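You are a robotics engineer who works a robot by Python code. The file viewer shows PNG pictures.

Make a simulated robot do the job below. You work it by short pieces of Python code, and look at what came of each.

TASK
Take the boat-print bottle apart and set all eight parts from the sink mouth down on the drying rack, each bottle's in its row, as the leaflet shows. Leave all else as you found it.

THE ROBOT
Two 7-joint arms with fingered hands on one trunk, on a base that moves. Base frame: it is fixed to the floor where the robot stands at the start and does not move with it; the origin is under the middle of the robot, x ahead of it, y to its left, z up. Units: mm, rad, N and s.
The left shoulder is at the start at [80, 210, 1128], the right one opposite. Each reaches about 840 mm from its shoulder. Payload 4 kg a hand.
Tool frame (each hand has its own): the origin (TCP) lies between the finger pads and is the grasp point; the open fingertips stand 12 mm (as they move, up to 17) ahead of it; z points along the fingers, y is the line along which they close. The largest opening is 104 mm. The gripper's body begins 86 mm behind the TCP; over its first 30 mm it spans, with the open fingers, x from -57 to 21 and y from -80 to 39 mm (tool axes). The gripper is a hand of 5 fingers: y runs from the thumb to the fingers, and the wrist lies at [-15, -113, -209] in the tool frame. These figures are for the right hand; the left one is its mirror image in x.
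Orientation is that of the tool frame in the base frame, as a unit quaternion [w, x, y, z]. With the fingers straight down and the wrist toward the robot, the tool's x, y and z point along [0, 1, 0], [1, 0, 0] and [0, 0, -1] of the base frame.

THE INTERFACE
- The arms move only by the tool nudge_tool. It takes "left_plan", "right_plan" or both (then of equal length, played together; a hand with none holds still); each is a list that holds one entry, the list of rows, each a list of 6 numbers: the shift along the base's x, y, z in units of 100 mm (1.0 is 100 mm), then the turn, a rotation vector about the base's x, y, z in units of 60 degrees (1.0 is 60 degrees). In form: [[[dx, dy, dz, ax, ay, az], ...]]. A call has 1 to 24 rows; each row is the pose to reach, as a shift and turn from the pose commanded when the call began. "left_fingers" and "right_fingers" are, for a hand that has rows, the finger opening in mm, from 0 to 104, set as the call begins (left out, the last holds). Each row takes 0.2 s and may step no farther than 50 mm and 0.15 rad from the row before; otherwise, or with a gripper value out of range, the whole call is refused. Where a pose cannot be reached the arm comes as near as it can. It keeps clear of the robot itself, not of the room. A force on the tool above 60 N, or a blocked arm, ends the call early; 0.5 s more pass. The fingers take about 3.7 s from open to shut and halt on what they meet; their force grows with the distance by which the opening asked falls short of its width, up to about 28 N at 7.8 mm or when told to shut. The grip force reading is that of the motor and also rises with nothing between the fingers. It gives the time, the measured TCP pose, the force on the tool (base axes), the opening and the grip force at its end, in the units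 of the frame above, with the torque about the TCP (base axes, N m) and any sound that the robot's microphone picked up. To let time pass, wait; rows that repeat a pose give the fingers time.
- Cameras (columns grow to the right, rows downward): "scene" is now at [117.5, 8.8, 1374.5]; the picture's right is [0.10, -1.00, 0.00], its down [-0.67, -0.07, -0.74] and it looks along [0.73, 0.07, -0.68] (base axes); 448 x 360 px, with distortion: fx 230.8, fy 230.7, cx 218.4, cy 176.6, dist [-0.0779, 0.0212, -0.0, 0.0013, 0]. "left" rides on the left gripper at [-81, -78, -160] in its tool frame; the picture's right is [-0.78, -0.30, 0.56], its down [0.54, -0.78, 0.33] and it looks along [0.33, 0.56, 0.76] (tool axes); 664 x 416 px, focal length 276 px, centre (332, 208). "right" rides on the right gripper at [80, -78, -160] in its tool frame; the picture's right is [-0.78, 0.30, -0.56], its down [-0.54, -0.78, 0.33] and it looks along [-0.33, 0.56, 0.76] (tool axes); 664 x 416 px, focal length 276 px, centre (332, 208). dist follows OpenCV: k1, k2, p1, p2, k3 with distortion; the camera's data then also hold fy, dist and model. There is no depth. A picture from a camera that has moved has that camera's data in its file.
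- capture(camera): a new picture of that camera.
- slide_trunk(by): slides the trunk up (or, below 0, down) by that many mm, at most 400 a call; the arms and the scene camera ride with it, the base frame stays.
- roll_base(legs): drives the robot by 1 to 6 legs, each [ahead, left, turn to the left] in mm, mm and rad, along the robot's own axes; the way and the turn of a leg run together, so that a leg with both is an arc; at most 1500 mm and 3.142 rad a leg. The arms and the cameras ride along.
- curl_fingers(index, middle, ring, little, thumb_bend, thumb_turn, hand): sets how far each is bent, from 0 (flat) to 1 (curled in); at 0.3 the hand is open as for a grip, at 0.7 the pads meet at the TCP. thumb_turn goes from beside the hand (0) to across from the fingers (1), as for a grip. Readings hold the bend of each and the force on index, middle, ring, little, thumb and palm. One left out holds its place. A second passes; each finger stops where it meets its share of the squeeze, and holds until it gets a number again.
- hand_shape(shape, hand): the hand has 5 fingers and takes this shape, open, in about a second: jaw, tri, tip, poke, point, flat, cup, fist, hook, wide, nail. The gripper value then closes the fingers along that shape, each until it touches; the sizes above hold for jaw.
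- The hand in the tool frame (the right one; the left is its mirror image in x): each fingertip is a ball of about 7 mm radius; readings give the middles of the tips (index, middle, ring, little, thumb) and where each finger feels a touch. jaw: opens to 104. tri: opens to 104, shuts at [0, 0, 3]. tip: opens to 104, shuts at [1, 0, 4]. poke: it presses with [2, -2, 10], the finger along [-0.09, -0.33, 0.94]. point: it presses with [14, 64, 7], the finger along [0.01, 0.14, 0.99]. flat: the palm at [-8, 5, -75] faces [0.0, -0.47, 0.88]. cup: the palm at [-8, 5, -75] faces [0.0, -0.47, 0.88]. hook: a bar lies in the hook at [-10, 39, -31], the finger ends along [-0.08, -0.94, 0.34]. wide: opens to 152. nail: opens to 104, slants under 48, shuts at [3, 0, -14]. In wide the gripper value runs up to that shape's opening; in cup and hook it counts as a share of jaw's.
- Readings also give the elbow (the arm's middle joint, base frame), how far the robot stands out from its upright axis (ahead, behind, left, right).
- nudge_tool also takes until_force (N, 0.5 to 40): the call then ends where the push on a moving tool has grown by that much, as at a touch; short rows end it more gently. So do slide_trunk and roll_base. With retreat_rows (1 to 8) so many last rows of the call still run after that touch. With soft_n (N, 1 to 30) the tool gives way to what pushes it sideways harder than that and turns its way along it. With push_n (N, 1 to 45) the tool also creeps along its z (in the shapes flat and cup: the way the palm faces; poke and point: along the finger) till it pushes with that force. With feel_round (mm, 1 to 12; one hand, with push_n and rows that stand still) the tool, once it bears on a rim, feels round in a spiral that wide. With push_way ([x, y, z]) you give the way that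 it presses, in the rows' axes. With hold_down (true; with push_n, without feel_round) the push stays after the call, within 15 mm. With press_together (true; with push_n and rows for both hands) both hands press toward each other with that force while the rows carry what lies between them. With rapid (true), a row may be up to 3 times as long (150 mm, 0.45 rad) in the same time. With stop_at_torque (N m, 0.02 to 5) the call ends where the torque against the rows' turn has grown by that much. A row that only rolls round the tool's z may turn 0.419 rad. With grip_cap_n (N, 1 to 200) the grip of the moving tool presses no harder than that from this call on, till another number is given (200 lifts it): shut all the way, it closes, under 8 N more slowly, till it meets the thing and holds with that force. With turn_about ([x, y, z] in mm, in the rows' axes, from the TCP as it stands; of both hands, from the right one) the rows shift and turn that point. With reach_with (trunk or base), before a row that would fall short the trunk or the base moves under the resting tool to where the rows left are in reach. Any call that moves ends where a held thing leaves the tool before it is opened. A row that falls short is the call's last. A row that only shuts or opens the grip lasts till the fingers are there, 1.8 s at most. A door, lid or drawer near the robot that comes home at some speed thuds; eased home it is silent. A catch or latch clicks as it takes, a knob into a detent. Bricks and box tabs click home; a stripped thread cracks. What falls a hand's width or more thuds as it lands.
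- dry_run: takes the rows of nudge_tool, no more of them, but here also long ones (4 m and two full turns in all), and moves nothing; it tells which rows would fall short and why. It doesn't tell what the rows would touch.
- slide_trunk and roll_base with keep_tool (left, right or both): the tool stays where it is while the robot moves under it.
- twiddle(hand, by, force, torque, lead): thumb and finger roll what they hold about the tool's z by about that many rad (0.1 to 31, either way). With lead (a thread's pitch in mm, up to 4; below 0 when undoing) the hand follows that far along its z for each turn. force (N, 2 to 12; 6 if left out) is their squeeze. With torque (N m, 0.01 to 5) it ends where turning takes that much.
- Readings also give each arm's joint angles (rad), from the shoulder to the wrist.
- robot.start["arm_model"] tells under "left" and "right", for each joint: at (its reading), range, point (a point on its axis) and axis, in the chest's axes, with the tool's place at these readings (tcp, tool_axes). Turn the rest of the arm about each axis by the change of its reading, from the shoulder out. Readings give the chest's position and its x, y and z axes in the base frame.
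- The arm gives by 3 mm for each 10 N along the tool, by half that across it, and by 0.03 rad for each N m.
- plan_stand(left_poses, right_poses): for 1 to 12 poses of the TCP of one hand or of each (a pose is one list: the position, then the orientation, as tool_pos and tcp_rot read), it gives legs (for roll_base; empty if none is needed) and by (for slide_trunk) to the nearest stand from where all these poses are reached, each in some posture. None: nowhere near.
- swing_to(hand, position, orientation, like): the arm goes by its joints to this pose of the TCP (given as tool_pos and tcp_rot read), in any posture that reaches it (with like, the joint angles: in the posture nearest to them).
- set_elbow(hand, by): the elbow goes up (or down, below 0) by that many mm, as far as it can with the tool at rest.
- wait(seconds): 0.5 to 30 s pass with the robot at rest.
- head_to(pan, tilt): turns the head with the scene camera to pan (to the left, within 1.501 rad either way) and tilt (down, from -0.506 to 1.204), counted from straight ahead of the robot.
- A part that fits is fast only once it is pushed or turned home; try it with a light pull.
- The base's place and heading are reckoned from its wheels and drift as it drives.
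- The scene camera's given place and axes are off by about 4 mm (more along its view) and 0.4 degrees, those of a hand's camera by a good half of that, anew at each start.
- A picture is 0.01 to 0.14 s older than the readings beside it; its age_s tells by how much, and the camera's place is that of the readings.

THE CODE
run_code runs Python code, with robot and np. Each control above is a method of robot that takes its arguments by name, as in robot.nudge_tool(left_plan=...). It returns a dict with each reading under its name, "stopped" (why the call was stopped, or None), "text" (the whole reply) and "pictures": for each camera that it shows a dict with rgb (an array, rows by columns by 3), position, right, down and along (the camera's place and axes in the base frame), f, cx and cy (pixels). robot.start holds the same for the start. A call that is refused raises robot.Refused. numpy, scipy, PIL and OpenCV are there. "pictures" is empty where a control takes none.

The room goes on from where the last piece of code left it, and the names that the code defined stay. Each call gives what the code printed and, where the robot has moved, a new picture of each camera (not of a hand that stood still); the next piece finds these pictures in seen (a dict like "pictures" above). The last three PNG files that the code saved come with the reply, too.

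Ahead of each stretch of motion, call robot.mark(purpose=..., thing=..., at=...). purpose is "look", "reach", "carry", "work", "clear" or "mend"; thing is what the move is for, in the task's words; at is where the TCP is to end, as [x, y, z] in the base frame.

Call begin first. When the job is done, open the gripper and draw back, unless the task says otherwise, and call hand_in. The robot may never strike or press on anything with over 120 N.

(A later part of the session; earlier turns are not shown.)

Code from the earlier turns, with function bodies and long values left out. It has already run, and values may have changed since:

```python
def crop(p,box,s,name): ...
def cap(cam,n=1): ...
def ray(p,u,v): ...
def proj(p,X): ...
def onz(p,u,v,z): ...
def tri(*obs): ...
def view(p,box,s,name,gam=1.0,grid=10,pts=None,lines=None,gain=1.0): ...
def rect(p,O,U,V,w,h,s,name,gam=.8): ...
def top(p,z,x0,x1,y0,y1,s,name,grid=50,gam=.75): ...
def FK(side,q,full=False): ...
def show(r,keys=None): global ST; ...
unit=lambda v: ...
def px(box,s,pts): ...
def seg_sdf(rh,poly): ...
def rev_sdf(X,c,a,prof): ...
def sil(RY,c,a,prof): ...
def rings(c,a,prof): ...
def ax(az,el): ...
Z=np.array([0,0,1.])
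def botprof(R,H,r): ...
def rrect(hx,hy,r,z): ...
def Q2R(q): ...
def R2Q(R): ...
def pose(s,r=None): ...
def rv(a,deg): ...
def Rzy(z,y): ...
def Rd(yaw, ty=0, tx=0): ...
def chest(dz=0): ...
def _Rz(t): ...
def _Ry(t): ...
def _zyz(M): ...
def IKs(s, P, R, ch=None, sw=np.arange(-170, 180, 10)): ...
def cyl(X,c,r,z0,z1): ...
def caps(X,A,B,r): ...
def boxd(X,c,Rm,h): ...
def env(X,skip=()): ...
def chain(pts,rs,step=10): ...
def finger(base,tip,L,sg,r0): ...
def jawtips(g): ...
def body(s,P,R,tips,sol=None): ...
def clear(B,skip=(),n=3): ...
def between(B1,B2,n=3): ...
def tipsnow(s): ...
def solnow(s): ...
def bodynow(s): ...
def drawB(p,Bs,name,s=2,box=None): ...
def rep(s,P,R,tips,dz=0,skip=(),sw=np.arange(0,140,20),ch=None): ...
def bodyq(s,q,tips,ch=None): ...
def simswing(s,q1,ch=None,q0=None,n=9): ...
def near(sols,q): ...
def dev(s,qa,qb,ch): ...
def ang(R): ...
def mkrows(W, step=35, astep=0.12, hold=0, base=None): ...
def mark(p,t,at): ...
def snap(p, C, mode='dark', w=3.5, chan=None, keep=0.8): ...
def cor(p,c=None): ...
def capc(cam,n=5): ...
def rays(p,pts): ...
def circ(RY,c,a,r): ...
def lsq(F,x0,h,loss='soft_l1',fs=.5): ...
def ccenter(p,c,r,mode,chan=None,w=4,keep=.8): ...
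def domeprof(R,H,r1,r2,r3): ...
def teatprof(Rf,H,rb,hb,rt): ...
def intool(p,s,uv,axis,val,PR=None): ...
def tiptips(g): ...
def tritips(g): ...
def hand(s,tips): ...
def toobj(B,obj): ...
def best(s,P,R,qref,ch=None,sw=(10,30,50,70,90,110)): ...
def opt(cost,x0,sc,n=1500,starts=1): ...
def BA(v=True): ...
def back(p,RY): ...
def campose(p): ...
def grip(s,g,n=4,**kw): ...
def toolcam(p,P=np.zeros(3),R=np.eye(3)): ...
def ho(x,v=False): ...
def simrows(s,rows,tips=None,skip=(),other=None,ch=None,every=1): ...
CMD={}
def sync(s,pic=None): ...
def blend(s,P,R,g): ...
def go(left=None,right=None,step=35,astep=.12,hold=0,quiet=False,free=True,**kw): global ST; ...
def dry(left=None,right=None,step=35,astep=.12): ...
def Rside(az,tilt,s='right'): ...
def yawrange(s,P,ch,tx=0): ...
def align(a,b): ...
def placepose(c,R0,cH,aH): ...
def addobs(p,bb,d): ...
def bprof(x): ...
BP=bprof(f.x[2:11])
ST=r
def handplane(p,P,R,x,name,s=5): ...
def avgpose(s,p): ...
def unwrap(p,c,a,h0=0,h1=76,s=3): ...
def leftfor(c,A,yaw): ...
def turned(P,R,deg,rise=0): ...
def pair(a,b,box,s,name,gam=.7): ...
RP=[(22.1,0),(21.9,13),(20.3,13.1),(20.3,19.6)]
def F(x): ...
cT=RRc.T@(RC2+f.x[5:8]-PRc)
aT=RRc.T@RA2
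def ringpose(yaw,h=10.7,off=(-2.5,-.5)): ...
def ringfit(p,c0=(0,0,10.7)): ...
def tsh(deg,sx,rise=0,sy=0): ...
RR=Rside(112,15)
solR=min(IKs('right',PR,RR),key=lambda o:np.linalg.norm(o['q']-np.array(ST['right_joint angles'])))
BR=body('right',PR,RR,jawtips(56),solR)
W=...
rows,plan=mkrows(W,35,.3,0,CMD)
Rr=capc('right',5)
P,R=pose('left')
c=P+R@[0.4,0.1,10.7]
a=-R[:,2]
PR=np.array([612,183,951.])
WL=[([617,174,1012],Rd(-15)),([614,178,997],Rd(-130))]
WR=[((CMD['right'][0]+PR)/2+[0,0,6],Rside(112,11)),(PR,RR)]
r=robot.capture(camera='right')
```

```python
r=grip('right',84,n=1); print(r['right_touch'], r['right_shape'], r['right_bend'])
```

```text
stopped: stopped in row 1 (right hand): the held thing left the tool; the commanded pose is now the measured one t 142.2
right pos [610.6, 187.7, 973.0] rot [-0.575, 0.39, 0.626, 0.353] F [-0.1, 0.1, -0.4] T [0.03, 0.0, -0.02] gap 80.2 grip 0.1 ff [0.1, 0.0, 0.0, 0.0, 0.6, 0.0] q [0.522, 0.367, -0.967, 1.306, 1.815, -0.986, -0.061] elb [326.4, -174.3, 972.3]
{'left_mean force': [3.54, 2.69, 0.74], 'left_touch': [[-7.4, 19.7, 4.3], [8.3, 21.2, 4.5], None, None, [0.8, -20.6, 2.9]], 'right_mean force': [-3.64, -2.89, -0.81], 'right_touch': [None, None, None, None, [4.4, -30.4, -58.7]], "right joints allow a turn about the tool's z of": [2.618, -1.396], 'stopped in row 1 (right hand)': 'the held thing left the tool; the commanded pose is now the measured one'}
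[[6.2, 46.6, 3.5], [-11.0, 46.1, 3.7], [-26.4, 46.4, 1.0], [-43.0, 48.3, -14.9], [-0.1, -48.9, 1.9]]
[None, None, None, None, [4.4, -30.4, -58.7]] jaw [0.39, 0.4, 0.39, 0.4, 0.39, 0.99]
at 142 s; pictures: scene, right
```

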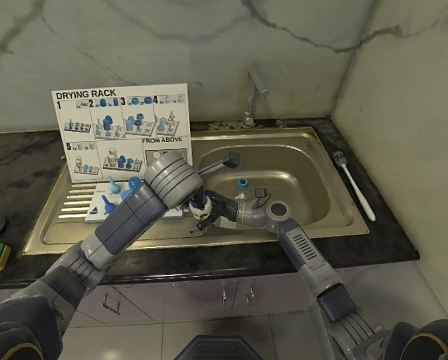

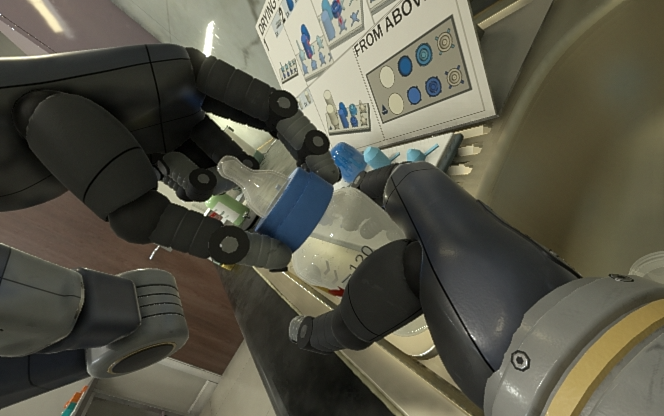

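```python
sync('right'); blend('left',*pose('left'),.3)
WL=[([617,174,1012],Rd(-15)),([614,178,997],Rd(-130))]; WR=[((CMD['right'][0]+PR)/2+[0,0,6],Rside(112,11)),(PR,RR)]
r=go(left=WL,right=WR,astep=.25,rapid=True)
Rr=capc('right',5); S=capc('scene',5); L=capc('left',4); cf=ringfit(L); print(cf)
P,R=CMD['left']; c=P+R@cf[0]; a=-R[:,2]
LN_=rings(c,a,RP)+rings(c-a*81,a,BP[:7])
view(Rr,(200,100,460,340),4,'b.png',gam=.8,grid=0,lines=LN_)
view(S,(160,170,260,260),10,'c.png',gam=.8,grid=0,lines=LN_)
```

```text
stopped: None t 145.2
left pos [612.1, 179.3, 997.2] rot [-0.001, 0.94, -0.342, 0.002] F [-0.7, -0.4, 0.5] T [0.01, -0.01, 0.03] gap 32.2 grip 19.7 ff [10.6, 10.1, 0.1, 0.0, 18.1, 0.0] q [0.461, 1.108, -1.103, 1.318, 1.649, -1.817, -1.431] elb [477.1, 441.8, 1116.8]
right pos [613.1, 184.3, 950.2] rot [-0.505, 0.442, 0.656, 0.343] F [0.6, 0.5, 0.2] T [0.0, 0.01, -0.04] gap 83.6 grip 0.1 ff [0.0, 0.1, 0.1, 0.1, 0.0, 0.0] q [0.611, 0.307, -1.023, 1.422, 1.566, -0.915, 0.014] elb [309.0, -173.3, 966.8]
{'left_touch': [[-5.9, 19.3, 3.6], [7.4, 20.5, 4.2], None, None, [-0.1, -22.0, 3.0]], "left joints allow a turn about the tool's z of": [1.745, -2.618], "right joints allow a turn about the tool's z of": [2.793, -1.571]}
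(array([ 0.7, -0.7, 10.7]), np.int64(16))
at 145 s; pictures: scene, right, left, b.png, c.png
```

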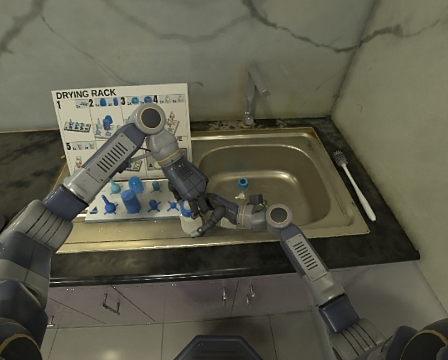

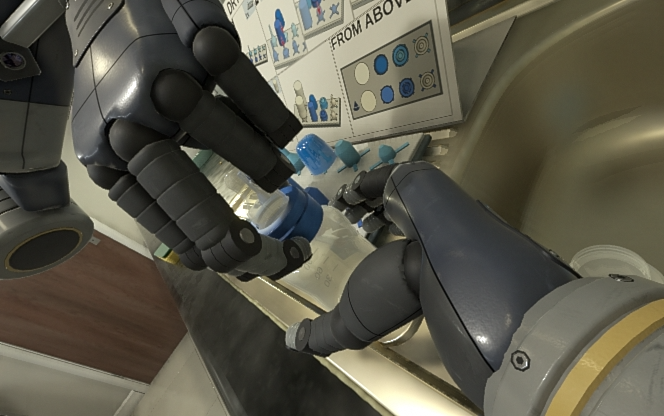

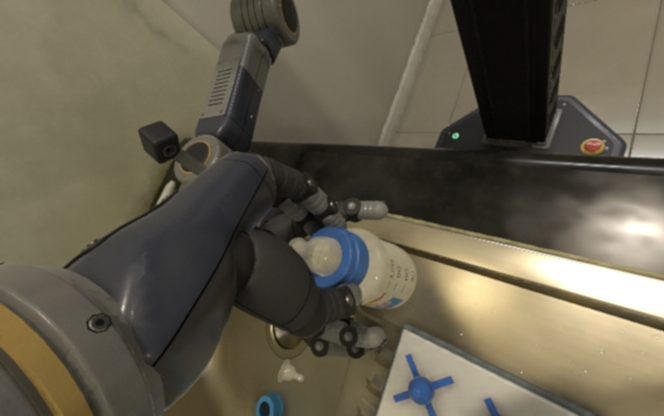

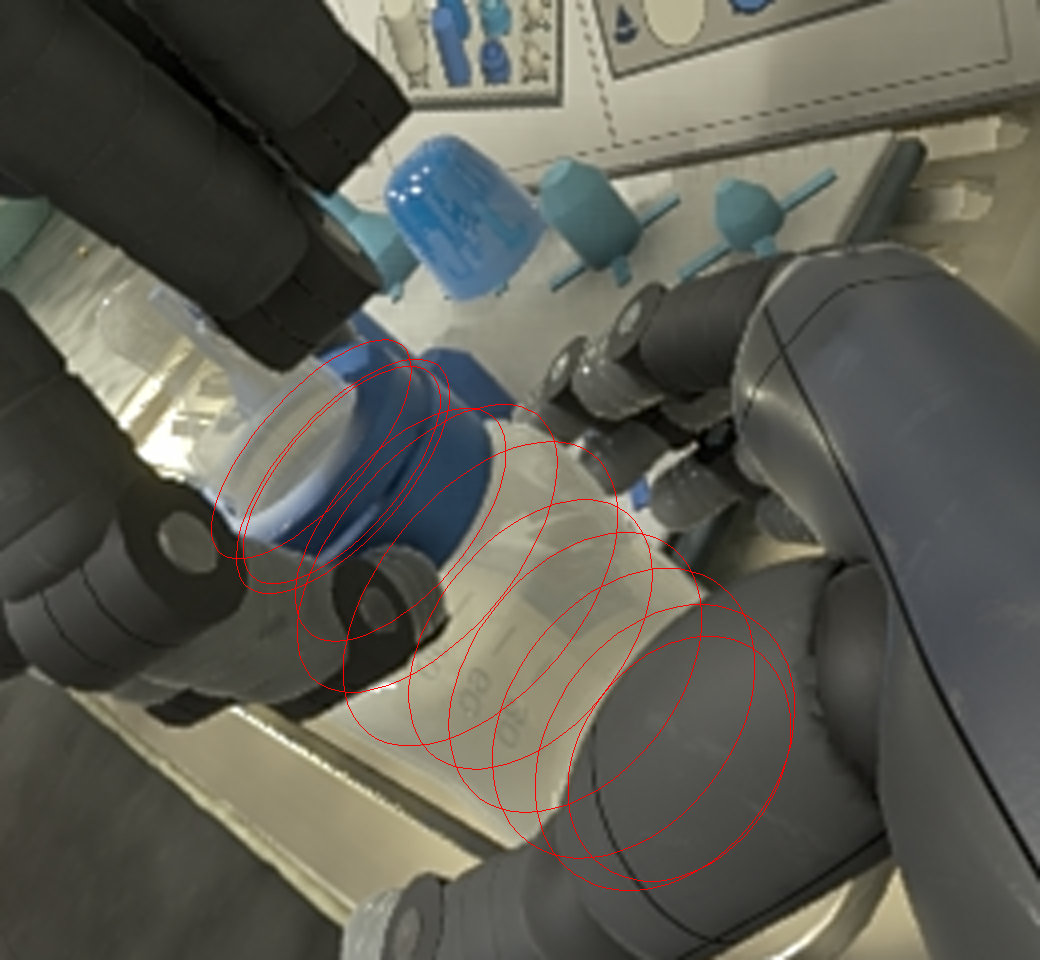

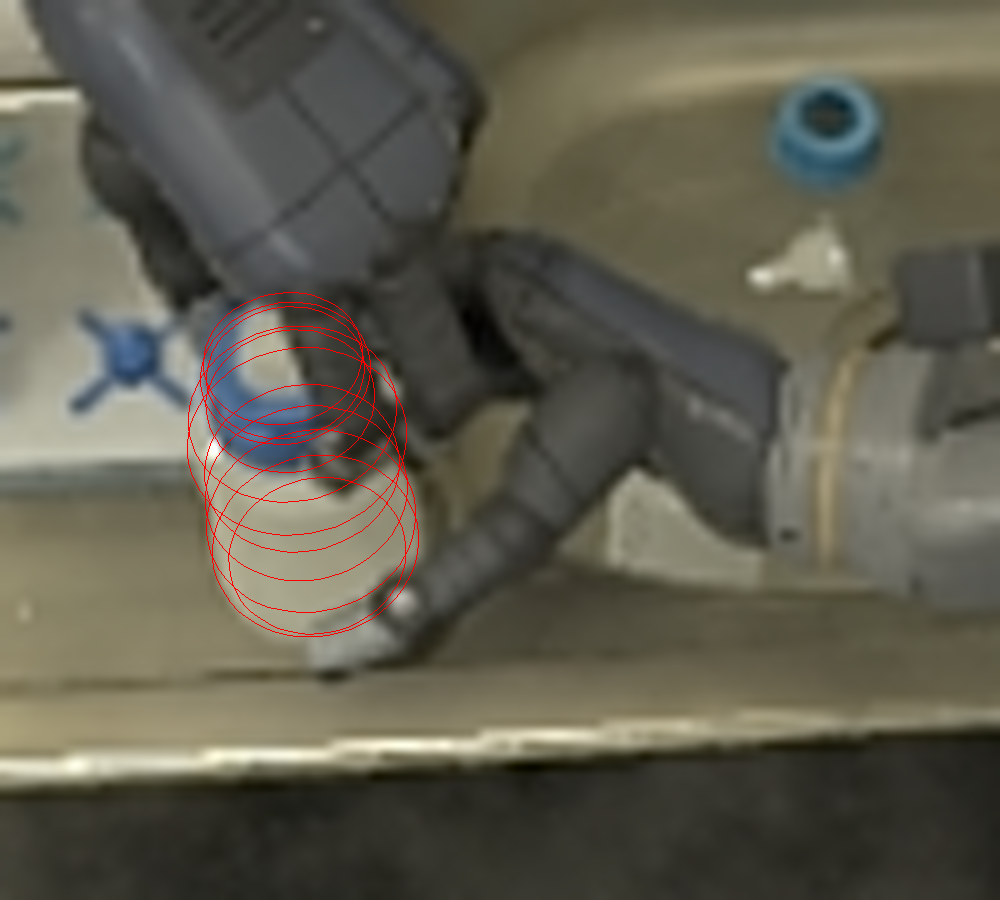

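```python
P,R=CMD['left']; print(P, campose(L)[0])
r=go(left=[(P+[0.5,0,-19],R)],right=[(CMD['right'][0]+[-1,0,0],None)],step=5,free=False,until_force=2.5,right_fingers=66)
```

```text
[613.43 178.39 997.06] [610.569 177.717 998.036]
left resync, off by [-0.7  1.   8.3]
right resync, off by [-0.3 -0.8 -0.8]
stopped: stopped in row 4 (left hand): the force on the tool changed by as much as was asked; the commanded pose now lies on the row's line, as far along as the tool got t 146.6
left pos [613.2, 179.4, 986.4] rot [0.0, 0.94, -0.343, 0.001] F [0.1, -0.1, 0.0] T [0.0, 0.0, 0.0] gap 34.0 grip 21.6 ff [11.5, 11.2, 0.0, 0.0, 20.2, 0.0] q [0.461, 1.086, -1.112, 1.307, 1.627, -1.806, -1.456] elb [477.3, 443.8, 1107.5]
right pos [611.0, 182.6, 950.0] rot [-0.505, 0.442, 0.656, 0.343] F [-0.8, -0.1, 0.6] T [0.01, 0.01, 0.04] gap 66.6 grip 0.0 ff [0.0, 0.0, 0.1, 0.0, 0.0, 0.1] q [0.614, 0.304, -1.021, 1.422, 1.564, -0.918, 0.01] elb [304.0, -168.7, 964.9]
{'left_touch': [[-6.0, 19.2, 4.1], [8.4, 20.2, 3.9], None, None, [0.7, -22.0, 2.7]], "left joints allow a turn about the tool's z of": [1.745, -2.618], "right joints allow a turn about the tool's z of": [2.793, -1.571], 'stopped in row 4 (left hand)': "the force on the tool changed by as much as was asked; the commanded pose now lies on the row's line, as far along as the tool got"}
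at 147 s; pictures: scene, right, left
```

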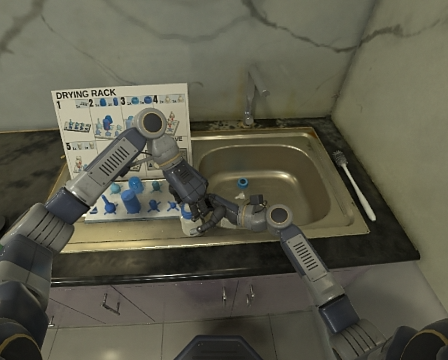

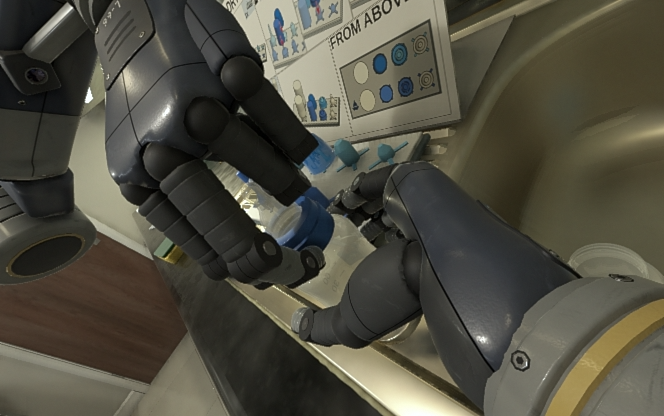

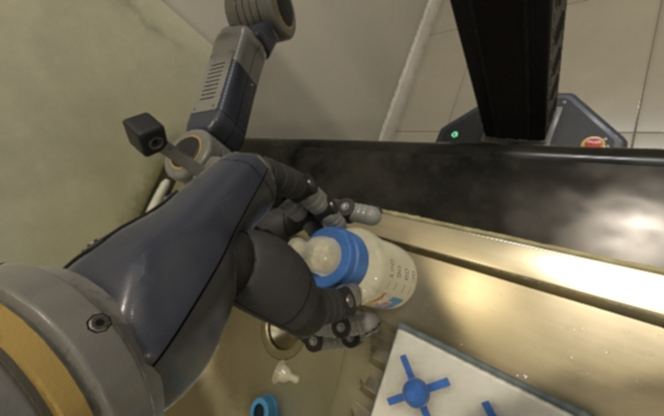

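```python
mark('work','boat bottle ring',[613,179,988])
grip('right',0,n=1,grip_cap_n=18); show(ST,['left'])
L=capc('left',4); cf=ringfit(L); print(cf)
sync('left'); PLc,RLc=CMD['left']; AX=Z.copy().astype(float); CC=PLc+RLc@[cf[0][0],cf[0][1],4]
def stroke(d0,d1,z0,z1,n): return [turned(PLc,RLc,d,z) for d,z in zip(np.linspace(d0,d1,n+1)[1:],np.linspace(z0,z1,n+1)[1:])]
for e in (140,150,160,175): dry(left=stroke(0,e,0,1.5,9),astep=.4)
```

```text
stopped: None t 148.1
right pos [610.8, 183.0, 950.0] rot [-0.505, 0.442, 0.657, 0.343] F [1.8, 1.2, 0.8] T [0.01, -0.05, 0.0] gap 46.1 grip 18.1 ff [8.8, 5.8, 2.0, 1.2, 15.6, 0.0] q [0.613, 0.302, -1.021, 1.422, 1.564, -0.916, 0.009] elb [306.3, -171.3, 966.6]
{'left_mean force': [-0.53, -0.64, 1.21], 'left_touch': [[-6.1, 20.4, 4.1], [9.0, 21.2, 4.5], None, None, [1.3, -20.4, 2.9]], 'right_mean force': [0.52, 0.44, 0.04], 'right_touch': [[6.9, 25.6, 2.9], [-11.3, 26.7, 2.7], [-26.5, 28.2, 0.0], [-43.6, 23.1, -11.7], [0.1, -26.8, 0.0]], "right joints allow a turn about the tool's z of": [2.793, -1.571]}
[[6.0, 30.4, 3.8], [-10.3, 31.0, 4.1], [-27.3, 32.8, -0.1], [-43.5, 27.9, -11.6], [1.5, -31.3, 2.7]]
stopped: None t 148.1
left pos [613.1, 179.2, 986.6] rot [0.001, 0.94, -0.342, 0.0] F [-0.7, -1.3, 3.0] T [-0.07, 0.05, 0.04] gap 34.0 grip 20.5 ff [9.8, 10.2, 0.0, 0.0, 16.5, 0.1] q [0.461, 1.086, -1.11, 1.307, 1.628, -1.806, -1.454] elb [477.3, 443.8, 1107.5]
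{'left_mean force': [-0.53, -0.64, 1.21], 'left_touch': [[-6.1, 20.4, 4.1], [9.0, 21.2, 4.5], None, None, [1.3, -20.4, 2.9]], 'right_mean force': [0.52, 0.44, 0.04], 'right_touch': [[6.9, 25.6, 2.9], [-11.3, 26.7, 2.7], [-26.5, 28.2, 0.0], [-43.6, 23.1, -11.7], [0.1, -26.8, 0.0]], "right joints allow a turn about the tool's z of": [2.793, -1.571]}
(array([ 0.9, -0.4, 10.7]), np.int64(16))
9 rows: ['every row is in reach']
9 rows: ['every row is in reach']
9 rows: ['every row is in reach']
9 rows: ['every row is in reach']
at 148 s; pictures: scene, right
```

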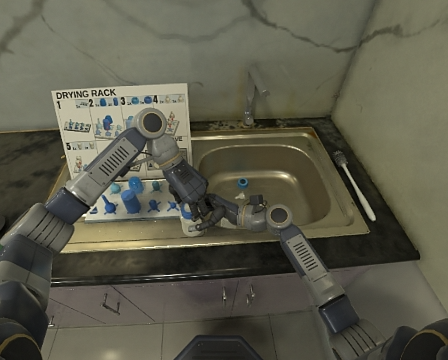

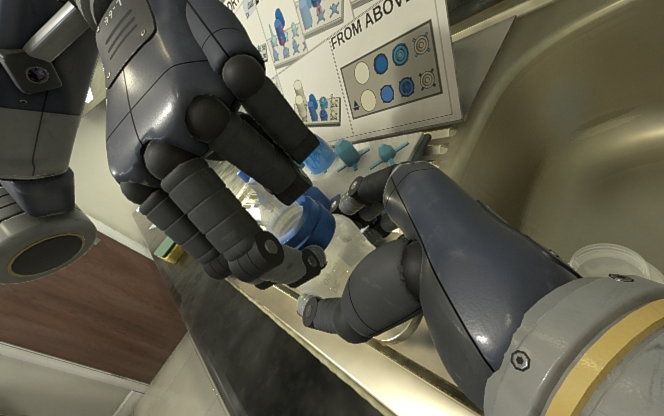

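```python
W=stroke(0,165,0,2.0,9); W[-1]=(W[-1][0]+[0,0,1.5],W[-1][1])
r=go(left=W,free=False,astep=.4,rapid=True,stop_at_torque=.35,grip_cap_n=12); show(r,['right']); print(r['left_fingertips'])
L=capc('left',4); cf=ringfit(L); print(cf)
Rr=capc('right',5); view(Rr,(200,130,420,330),5,'b.png',gam=.8,grid=10)
```

```text
stopped: None t 151.2
left pos [616.1, 177.7, 987.8] rot [-0.002, 0.461, 0.888, -0.003] F [0.3, -2.2, -0.4] T [-0.05, 0.04, -0.05] gap 36.4 grip 9.3 ff [4.8, 4.1, 0.1, 0.1, 8.1, 0.1] q [0.337, 1.185, -1.504, 1.864, 0.606, -2.012, 1.906] elb [509.0, 419.1, 1141.6]
{'left_touch': [[-6.0, 19.4, 3.8], [8.9, 20.5, 4.0], None, None, [1.0, -21.8, 3.2]], 'right_touch': [[6.2, 25.2, 3.3], [-11.4, 26.2, 2.6], [-27.2, 26.8, 0.9], [-42.0, 24.0, -9.9], [-0.4, -27.4, 1.3]], "left joints allow a turn about the tool's z of": [4.712, -1.047]}
stopped: None t 151.2
right pos [611.5, 184.0, 951.1] rot [-0.505, 0.442, 0.658, 0.343] F [0.0, 1.9, 0.2] T [-0.01, -0.09, 0.05] gap 45.0 grip 18.2 ff [9.0, 6.0, 1.6, 2.0, 16.9, 0.0] q [0.611, 0.304, -1.023, 1.421, 1.564, -0.916, 0.009] elb [307.2, -169.7, 967.3]
{'left_touch': [[-6.0, 19.4, 3.8], [8.9, 20.5, 4.0], None, None, [1.0, -21.8, 3.2]], 'right_touch': [[6.2, 25.2, 3.3], [-11.4, 26.2, 2.6], [-27.2, 26.8, 0.9], [-42.0, 24.0, -9.9], [-0.4, -27.4, 1.3]], "left joints allow a turn about the tool's z of": [4.712, -1.047]}
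[[-8.0, 23.7, 3.7], [8.4, 25.0, 4.0], [25.2, -4.2, -64.8], [37.5, -5.8, -71.2], [-0.5, -25.6, 3.4]]
(array([ 0.5, -0.9, 10.7]), np.int64(17))
at 151 s; pictures: scene, left, b.png
```

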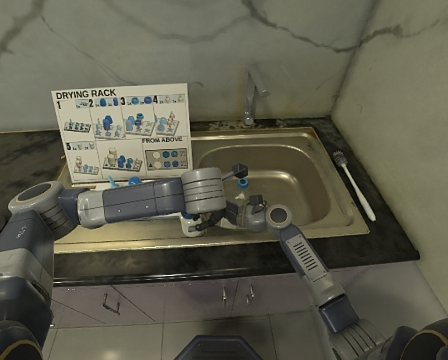

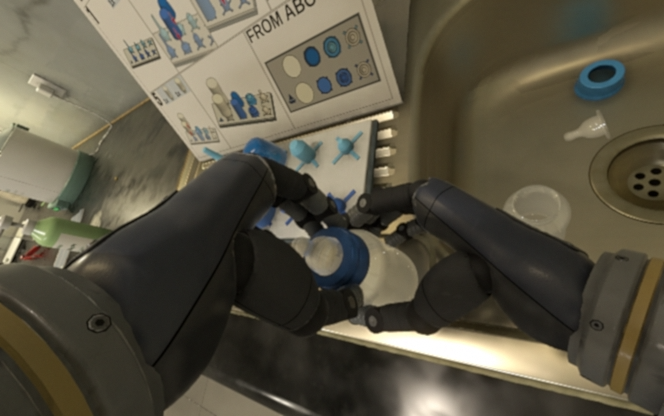

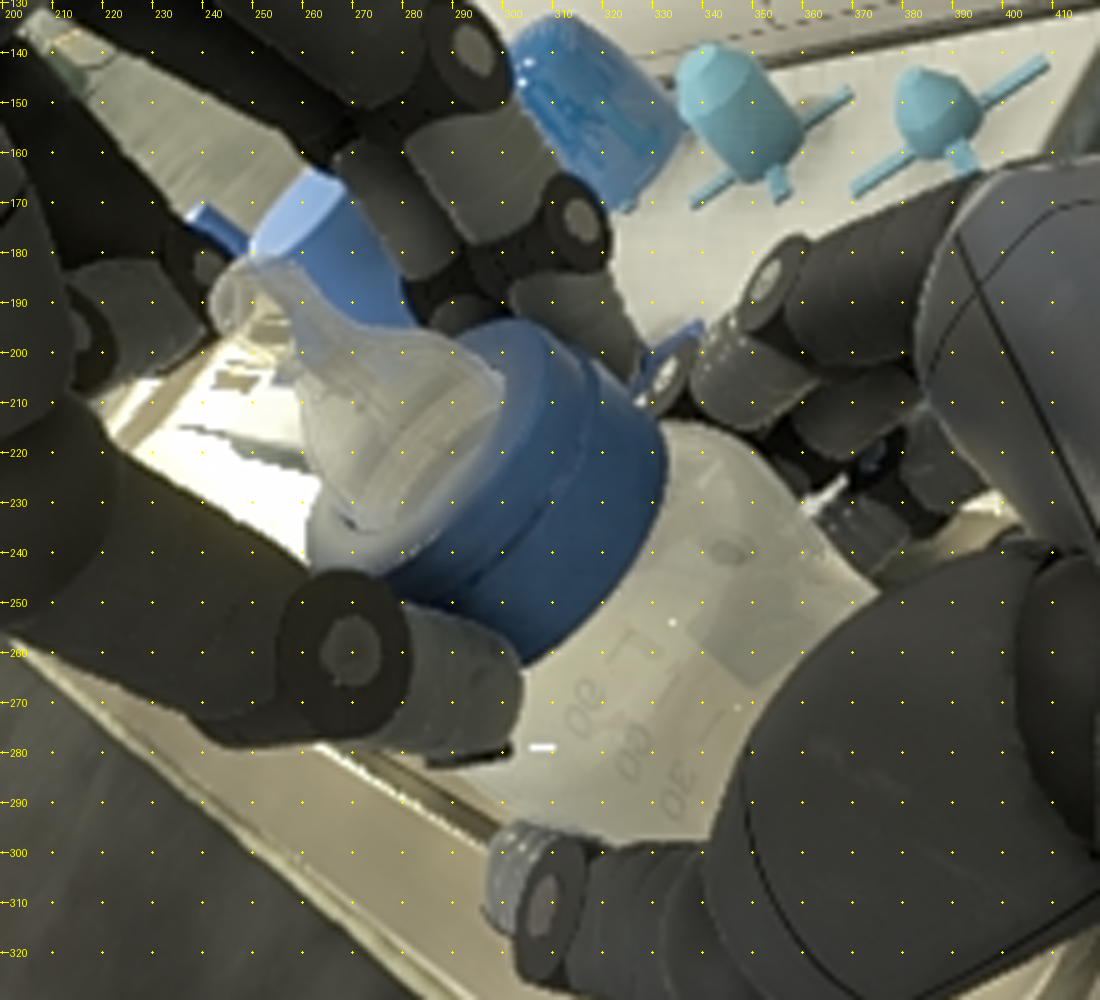

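```python
Rprev=Rr
P,R=CMD['left']; print(P)
r=go(left=[(P+[0,0,8],R)],step=4,free=False,until_force=4); show(r,['right'])
L=capc('left',4); cf=ringfit(L); print(cf)
Rr=capc('right',5); view(Rr,(200,130,420,330),5,'b.png',gam=.8,grid=10)
```

```text
[614.883 178.406 990.1  ]
stopped: None t 152.1
left pos [614.7, 177.2, 994.3] rot [-0.002, 0.461, 0.888, -0.003] F [0.3, -1.2, -2.1] T [-0.05, 0.07, 0.0] gap 36.4 grip 11.4 ff [4.2, 3.6, 0.0, 0.0, 6.7, 0.0] q [0.335, 1.23, -1.511, 1.869, 0.658, -2.009, 1.929] elb [506.0, 420.9, 1152.3]
{'left_touch': [[-5.3, 19.7, 4.5], [7.4, 20.2, 5.0], None, None, [-0.4, -20.8, 3.1]], 'right_touch': [[6.5, 26.1, 3.2], [-10.1, 26.6, 2.8], [-27.3, 27.5, 0.6], [-42.5, 21.7, -11.0], [1.4, -27.8, 1.1]], "left joints allow a turn about the tool's z of": [4.712, -1.047]}
stopped: None t 152.1
right pos [612.0, 183.4, 953.4] rot [-0.505, 0.44, 0.657, 0.346] F [-0.6, 1.4, 7.0] T [-0.05, -0.16, 0.0] gap 44.7 grip 17.2 ff [9.6, 5.2, 1.7, 1.6, 17.8, 0.0] q [0.614, 0.304, -1.023, 1.433, 1.562, -0.916, 0.017] elb [305.1, -168.9, 966.3]
{'left_touch': [[-5.3, 19.7, 4.5], [7.4, 20.2, 5.0], None, None, [-0.4, -20.8, 3.1]], 'right_touch': [[6.5, 26.1, 3.2], [-10.1, 26.6, 2.8], [-27.3, 27.5, 0.6], [-42.5, 21.7, -11.0], [1.4, -27.8, 1.1]], "left joints allow a turn about the tool's z of": [4.712, -1.047]}
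(array([-0.3, -0.9, 10.7]), np.int64(17))
at 152 s; pictures: scene, right, left, b.png
```

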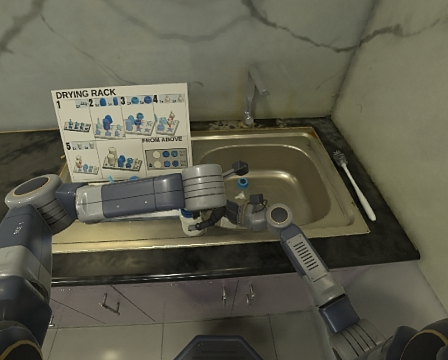

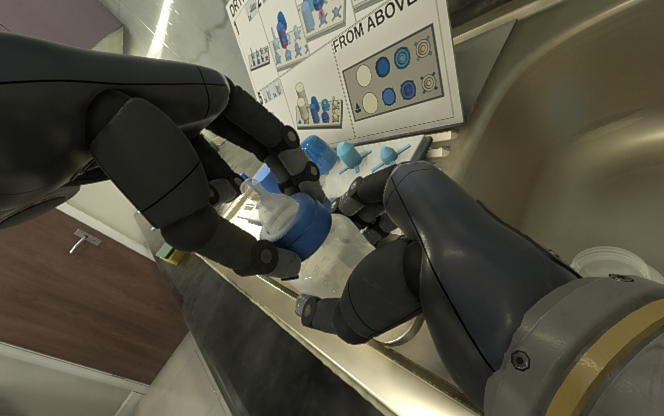

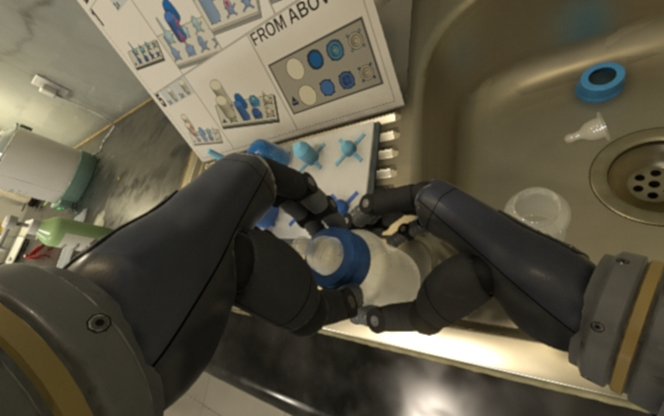

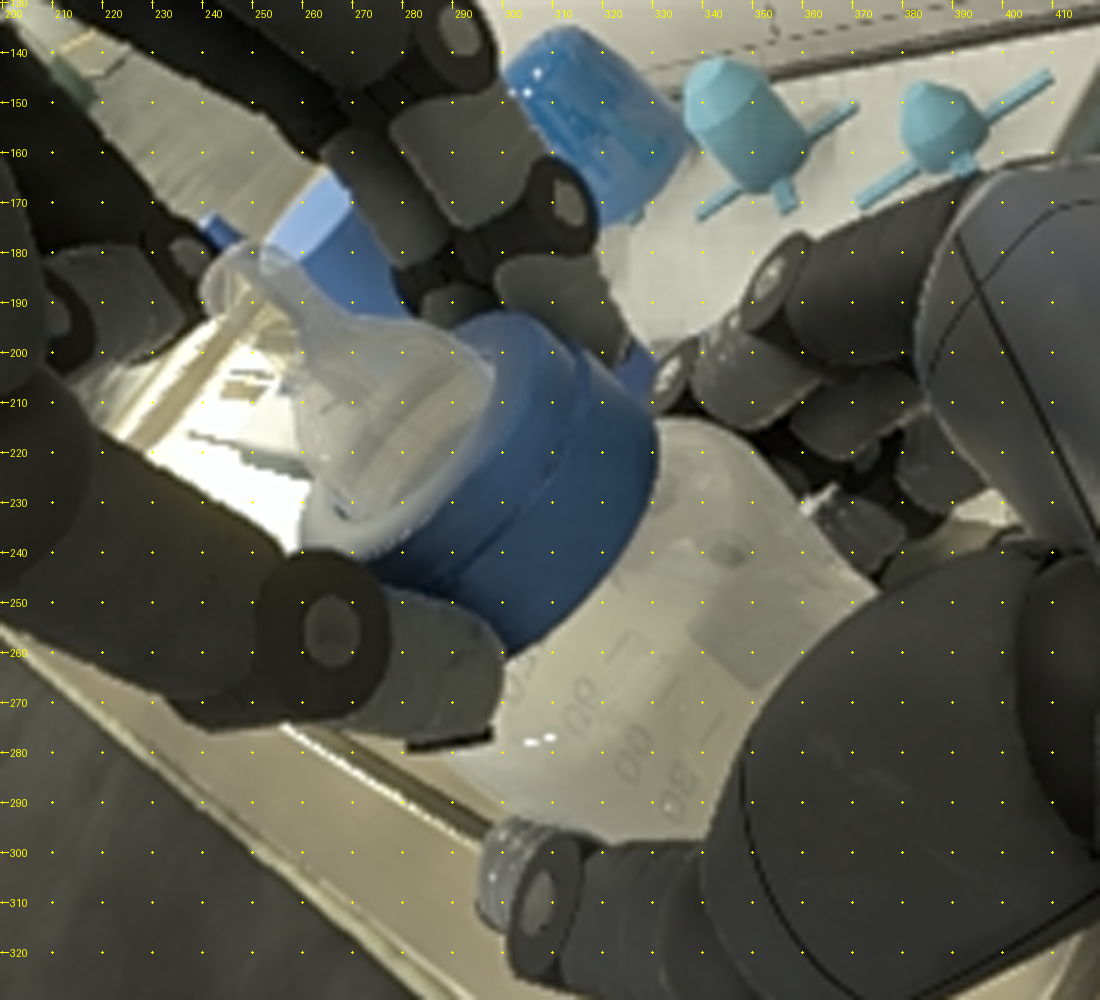

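```python
grip('left',54,n=1)
C0=np.array([614,178.5,988.])
W=[(C0+[0,0,z],Rd(y)) for y,z in zip(np.linspace(35,-135,9)[1:],[6,3,1,0,0,0,0,0])]
r=go(left=W,astep=.4,rapid=True); show(r,['right'])
L=capc('left',4); cf=ringfit(L); print(cf)
view(L,(260,170,460,340),5,'a.png',gam=.8,grid=0)
```

```text
stopped: None t 153.6
left pos [616.1, 178.0, 995.9] rot [-0.002, 0.46, 0.888, -0.003] F [0.5, -1.1, -0.5] T [0.0, -0.01, -0.01] gap 53.8 grip 0.0 ff [0.0, 0.1, 0.1, 0.0, 0.1, 0.1] q [0.335, 1.234, -1.506, 1.873, 0.66, -2.014, 1.929] elb [511.0, 421.9, 1157.0]
{'left_mean force': [0.16, -0.33, -1.91], 'right_mean force': [-0.38, 0.4, 2.37], 'right_touch': [[5.2, 24.4, 2.9], [-10.8, 25.6, 2.8], [-27.6, 27.3, 0.3], [-42.9, 22.8, -11.4], [-0.1, -26.7, 0.7]], "left joints allow a turn about the tool's z of": [4.712, -1.047]}
[[-9.3, 33.5, 3.9], [7.6, 33.9, 3.9], [24.5, -6.2, -56.8], [37.0, -8.7, -63.0], [0.2, -35.3, 2.5]]
stopped: None t 156.5
left pos [615.5, 177.9, 987.0] rot [-0.003, 0.924, -0.383, -0.001] F [0.6, 0.4, 0.1] T [0.01, 0.0, 0.0] gap 53.8 grip 0.0 ff [0.0, 0.0, 0.1, 0.1, 0.0, 0.1] q [0.497, 1.379, -1.524, 1.264, 2.014, -1.576, -1.597] elb [500.1, 468.9, 1198.7]
{'right_touch': [[6.2, 25.2, 3.5], [-10.5, 26.0, 3.1], [-26.9, 26.7, -0.4], [-41.6, 23.1, -9.9], [0.2, -27.1, 0.7]], "left joints allow a turn about the tool's z of": [1.745, -4.014]}
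stopped: None t 156.5
right pos [611.9, 182.3, 951.1] rot [-0.505, 0.443, 0.657, 0.343] F [-0.7, -0.3, -0.6] T [-0.01, -0.02, 0.01] gap 45.2 grip 18.1 ff [9.2, 5.3, 1.9, 1.0, 16.7, 0.0] q [0.614, 0.302, -1.023, 1.424, 1.562, -0.918, 0.012] elb [306.3, -168.1, 965.4]
{'right_touch': [[6.2, 25.2, 3.5], [-10.5, 26.0, 3.1], [-26.9, 26.7, -0.4], [-41.6, 23.1, -9.9], [0.2, -27.1, 0.7]], "left joints allow a turn about the tool's z of": [1.745, -4.014]}
(array([ 0.9,  1.9, 10.7]), np.int64(19))
at 156 s; pictures: scene, right, left, a.png
```

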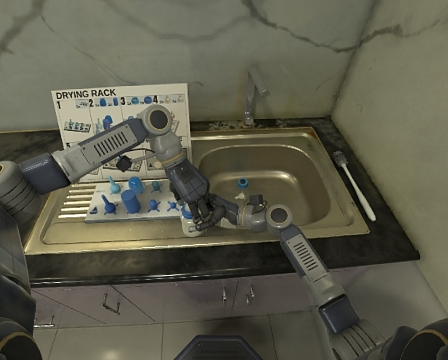

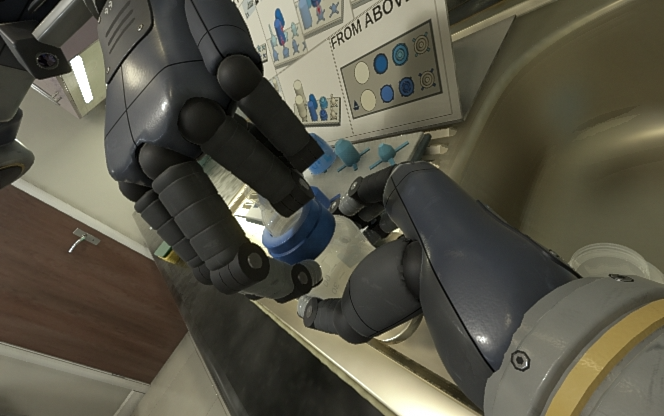

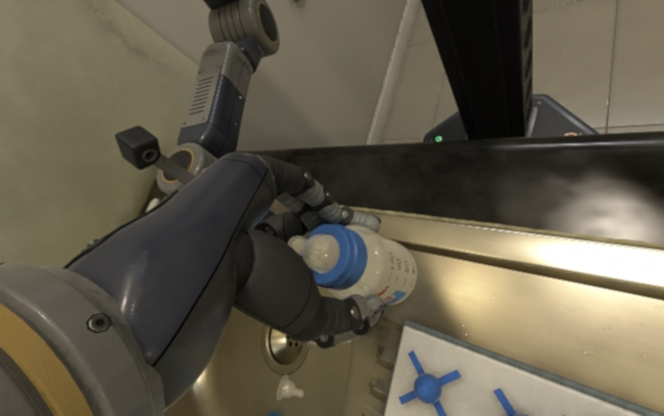

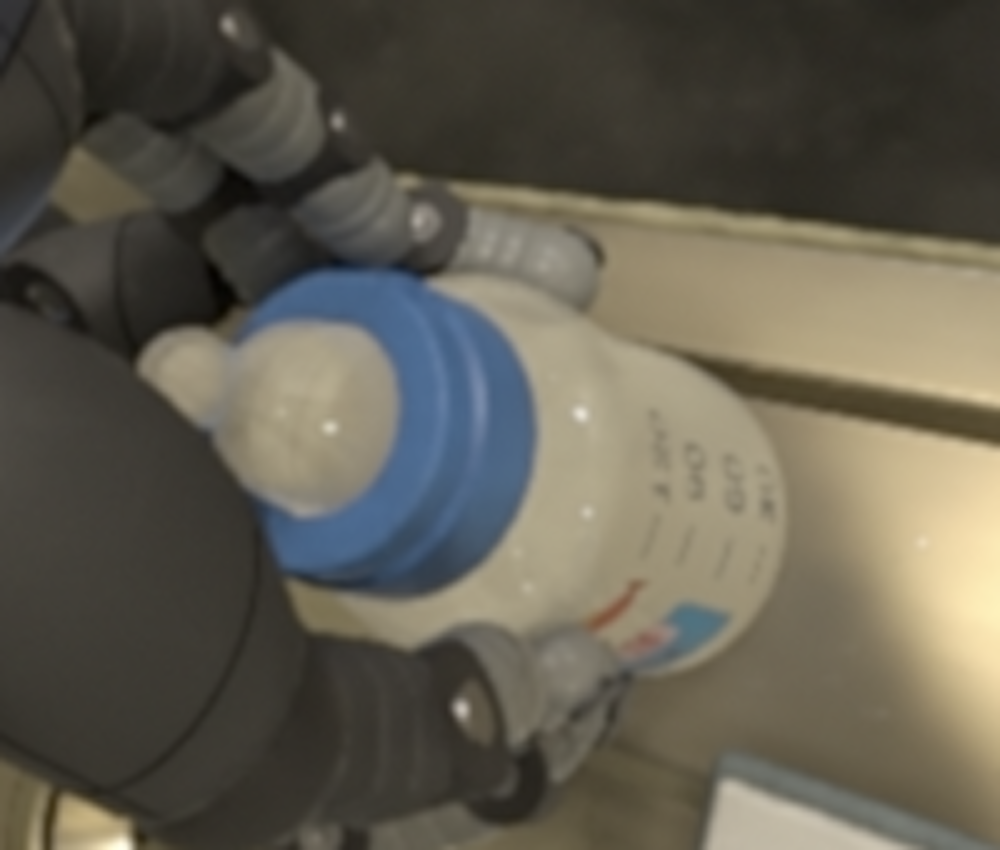

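```python
grip('left',0,n=1,grip_cap_n=12)
PLc,RLc=CMD['left']; CC=PLc+RLc@[0.2,0.6,4]
W=stroke(0,165,0,3.0,9); W[-1]=(W[-1][0]+[0,0,4,],W[-1][1])
r=go(left=W,free=False,astep=.4,rapid=True,stop_at_torque=.35); show(r,['right']); print(r['left_fingertips'])
L=capc('left',4); cf=ringfit(L); print(cf)
Rr=capc('right',5); view(Rr,(200,130,420,330),5,'b.png',gam=.8,grid=10)
```

```text
stopped: None t 158.6
left pos [615.3, 177.8, 986.9] rot [-0.003, 0.924, -0.383, -0.001] F [-1.8, -0.5, 0.1] T [0.0, 0.01, -0.01] gap 36.4 grip 12.0 ff [5.4, 6.2, 0.1, 0.0, 10.7, 0.0] q [0.497, 1.379, -1.524, 1.264, 2.014, -1.576, -1.599] elb [500.1, 468.9, 1198.7]
{'left_mean force': [-0.72, -0.6, -0.12], 'left_touch': [[-5.9, 20.4, 4.2], [6.6, 22.3, 4.7], None, None, [-0.4, -20.3, 3.1]], 'right_mean force': [0.79, 0.61, 0.24], 'right_touch': [[7.3, 26.4, 2.8], [-10.4, 25.5, 2.9], [-27.9, 27.2, -0.1], [-41.9, 22.7, -10.2], [0.1, -27.3, 1.6]], "left joints allow a turn about the tool's z of": [1.745, -4.014]}
[[-8.9, 25.5, 4.2], [10.1, 25.7, 4.6], [24.8, -5.9, -64.0], [35.5, -6.3, -70.0], [-0.7, -26.6, 3.2]]
stopped: None t 160.9
left pos [614.6, 176.4, 991.7] rot [-0.002, 0.5, 0.866, -0.004] F [0.0, -2.1, -5.7] T [-0.07, 0.15, -0.04] gap 35.9 grip 12.1 ff [5.3, 5.1, 0.1, 0.0, 10.5, 0.0] q [0.368, 1.344, -1.616, 1.902, 0.754, -1.88, 1.958] elb [515.8, 433.2, 1188.5]
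{'left_touch': [[-6.5, 21.0, 4.2], [6.7, 22.1, 3.2], None, None, [-1.3, -20.9, 2.9]], 'right_touch': [[5.4, 25.6, 2.8], [-9.8, 25.7, 2.9], [-27.6, 27.4, 0.2], [-41.2, 22.9, -10.4], [-0.4, -27.0, 0.6]], "left joints allow a turn about the tool's z of": [4.538, -1.222]}
stopped: None t 160.9
right pos [611.2, 182.2, 952.8] rot [-0.505, 0.439, 0.658, 0.344] F [-0.4, 1.6, 5.0] T [-0.03, -0.19, 0.06] gap 43.9 grip 17.9 ff [9.0, 5.0, 2.4, 1.8, 17.7, 0.1] q [0.613, 0.305, -1.023, 1.428, 1.564, -0.92, 0.012] elb [307.7, -166.1, 968.0]
{'left_touch': [[-6.5, 21.0, 4.2], [6.7, 22.1, 3.2], None, None, [-1.3, -20.9, 2.9]], 'right_touch': [[5.4, 25.6, 2.8], [-9.8, 25.7, 2.9], [-27.6, 27.4, 0.2], [-41.2, 22.9, -10.4], [-0.4, -27.0, 0.6]], "left joints allow a turn about the tool's z of": [4.538, -1.222]}
[[-8.9, 25.5, 4.2], [10.1, 25.7, 4.6], [24.6, -4.2, -64.8], [37.0, -5.6, -69.9], [-1.4, -26.0, 2.8]]
(array([ 1.1,  1.2, 10.7]), np.int64(16))
at 161 s; pictures: scene, left, b.png
```

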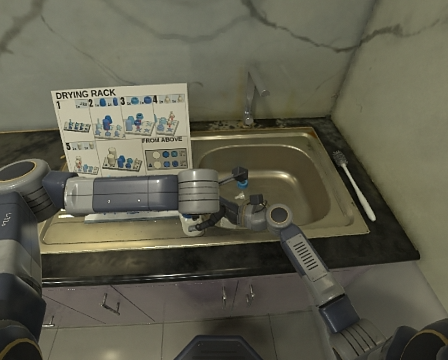

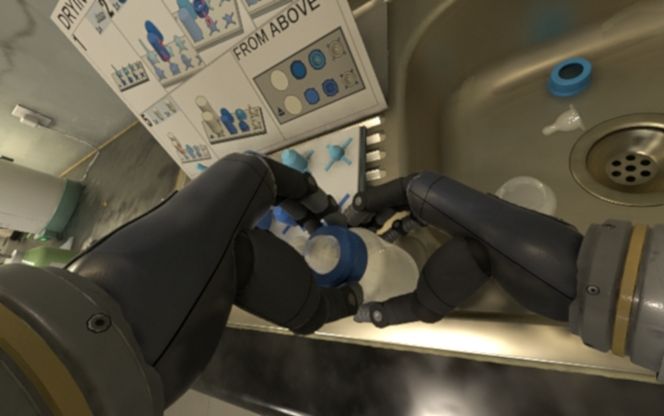

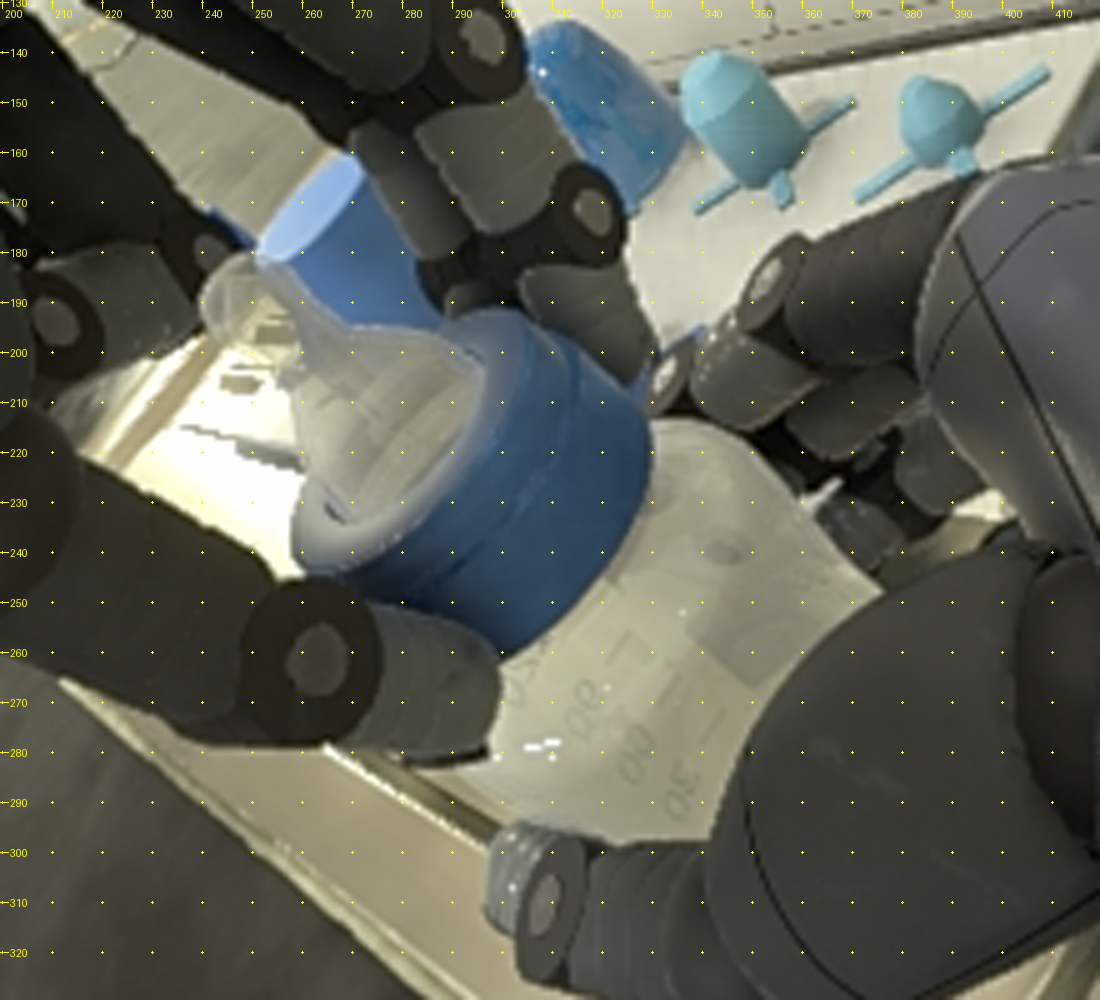

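```python
grip('left',54,n=1)
C0=np.array([613.6,177.8,989.])
W=[(C0+[0,0,z],Rd(y)) for y,z in zip(np.linspace(30,-135,9)[1:],[3,1,0,0,0,0,0,0])]
r=go(left=W,astep=.4,rapid=True)
L=capc('left',4); cf=ringfit(L); print(cf)
if np.abs(cf[0][:2]).max()<3.5 and not r['stopped']:
    grip('left',0,n=1,grip_cap_n=12)
    PLc,RLc=CMD['left']; CC=PLc+RLc@[0.1,0.3,4]
    W=stroke(0,165,0,3.0,9); W[-1]=(W[-1][0]+[0,0,4,],W[-1][1])
    r=go(left=W,free=False,astep=.4,rapid=True,stop_at_torque=.35); show(r,['right']); print(r['left_fingertips'])
    L=capc('left',4); cf=ringfit(L); print(cf)
Rr=capc('right',5); view(Rr,(200,130,420,330),5,'b.png',gam=.8,grid=10)
```

```text
stopped: None t 162.8
left pos [613.2, 176.6, 992.5] rot [-0.002, 0.5, 0.866, -0.004] F [-0.1, -0.7, 1.4] T [0.01, 0.01, 0.0] gap 53.4 grip 0.1 ff [0.1, 0.0, 0.1, 0.0, 0.0, 0.0] q [0.368, 1.344, -1.614, 1.902, 0.756, -1.881, 1.957] elb [515.8, 433.2, 1188.5]
{'left_mean force': [0.04, -0.47, -1.13], 'right_mean force': [-0.24, 0.6, 1.38], 'right_touch': [[5.3, 25.5, 3.1], [-11.1, 26.0, 2.8], [-27.1, 26.8, 0.1], [-43.2, 23.7, -10.3], [-0.5, -26.8, 1.9]], "left joints allow a turn about the tool's z of": [4.538, -1.222]}
[[-9.0, 34.7, 4.1], [9.0, 34.2, 3.8], [24.7, -6.4, -56.0], [36.0, -8.8, -62.9], [0.3, -34.6, 2.3]]
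stopped: None t 165.1
left pos [613.3, 176.0, 989.0] rot [0.003, 0.924, -0.382, 0.0] F [-0.1, 0.2, -0.3] T [-0.01, -0.01, -0.01] gap 53.8 grip 0.0 ff [0.1, 0.0, 0.1, 0.1, 0.1, 0.1] q [0.503, 1.381, -1.522, 1.269, 2.025, -1.573, -1.599] elb [499.1, 469.6, 1197.3]
{'right_touch': [[5.5, 26.3, 2.6], [-10.8, 25.5, 3.5], [-27.2, 26.5, 0.0], [-41.8, 22.2, -11.0], [-0.4, -27.7, 1.2]], "left joints allow a turn about the tool's z of": [1.745, -4.014]}
(array([ 1.1, -1.4, 10.7]), np.int64(19))
stopped: None t 166.6
left pos [614.2, 178.1, 988.7] rot [0.001, 0.924, -0.381, 0.001] F [-0.9, -1.1, 0.3] T [-0.02, -0.03, 0.01] gap 36.4 grip 8.5 ff [4.1, 5.4, 0.0, 0.0, 8.2, 0.0] q [0.501, 1.381, -1.524, 1.271, 2.021, -1.569, -1.593] elb [499.1, 469.6, 1197.3]
{'left_mean force': [-0.18, -0.37, 0.07], 'left_touch': [[-7.5, 19.3, 3.9], [7.6, 18.8, 4.0], None, None, [0.5, -23.6, 3.5]], 'right_mean force': [0.45, 0.26, 0.52], 'right_touch': [[6.3, 25.2, 3.2], [-11.1, 26.2, 2.7], [-26.9, 27.4, 0.0], [-41.4, 23.1, -10.4], [0.3, -27.3, 0.0]], "left joints allow a turn about the tool's z of": [1.745, -4.014]}
[[-8.4, 23.9, 4.3], [7.6, 24.2, 4.1], [24.5, -7.9, -60.3], [35.9, -7.4, -66.5], [0.5, -28.3, 2.7]]
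stopped: None t 169.1
left pos [613.2, 177.8, 996.1] rot [0.002, 0.499, 0.866, 0.0] F [2.2, 0.7, 0.4] T [-0.01, -0.02, -0.04] gap 34.6 grip 8.8 ff [5.0, 6.6, 0.1, 0.0, 9.7, 0.1] q [0.367, 1.368, -1.63, 1.913, 0.77, -1.873, 1.977] elb [516.4, 434.8, 1198.0]
{'left_touch': [[-7.3, 19.2, 5.0], [8.0, 19.3, 5.0], None, None, [0.7, -22.4, 3.0]], 'right_touch': [[4.7, 24.7, 3.1], [-11.4, 24.9, 2.7], [-27.0, 26.8, 0.2], [-41.8, 23.1, -11.0], [-1.6, -26.9, -0.1]], "left joints allow a turn about the tool's z of": [4.538, -1.222], 'heard': 'pop'}
stopped: None t 169.1
right pos [611.5, 183.3, 949.9] rot [-0.505, 0.441, 0.658, 0.342] F [-2.4, -0.1, 0.4] T [-0.02, -0.11, 0.02] gap 43.3 grip 17.4 ff [8.0, 4.7, 2.2, 1.8, 17.7, 0.0] q [0.614, 0.302, -1.023, 1.421, 1.564, -0.92, 0.009] elb [307.7, -166.1, 968.0]
{'left_touch': [[-7.3, 19.2, 5.0], [8.0, 19.3, 5.0], None, None, [0.7, -22.4, 3.0]], 'right_touch': [[4.7, 24.7, 3.1], [-11.4, 24.9, 2.7], [-27.0, 26.8, 0.2], [-41.8, 23.1, -11.0], [-1.6, -26.9, -0.1]], "left joints allow a turn about the tool's z of": [4.538, -1.222], 'heard': 'pop'}
[[-8.4, 23.9, 4.3], [7.6, 24.2, 4.1], [24.7, -4.0, -66.4], [36.9, -5.0, -70.6], [0.7, -26.8, 3.5]]
(array([ 0.9, -0.4, 10.7]), np.int64(17))
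at 169 s; pictures: scene, left, b.png
```

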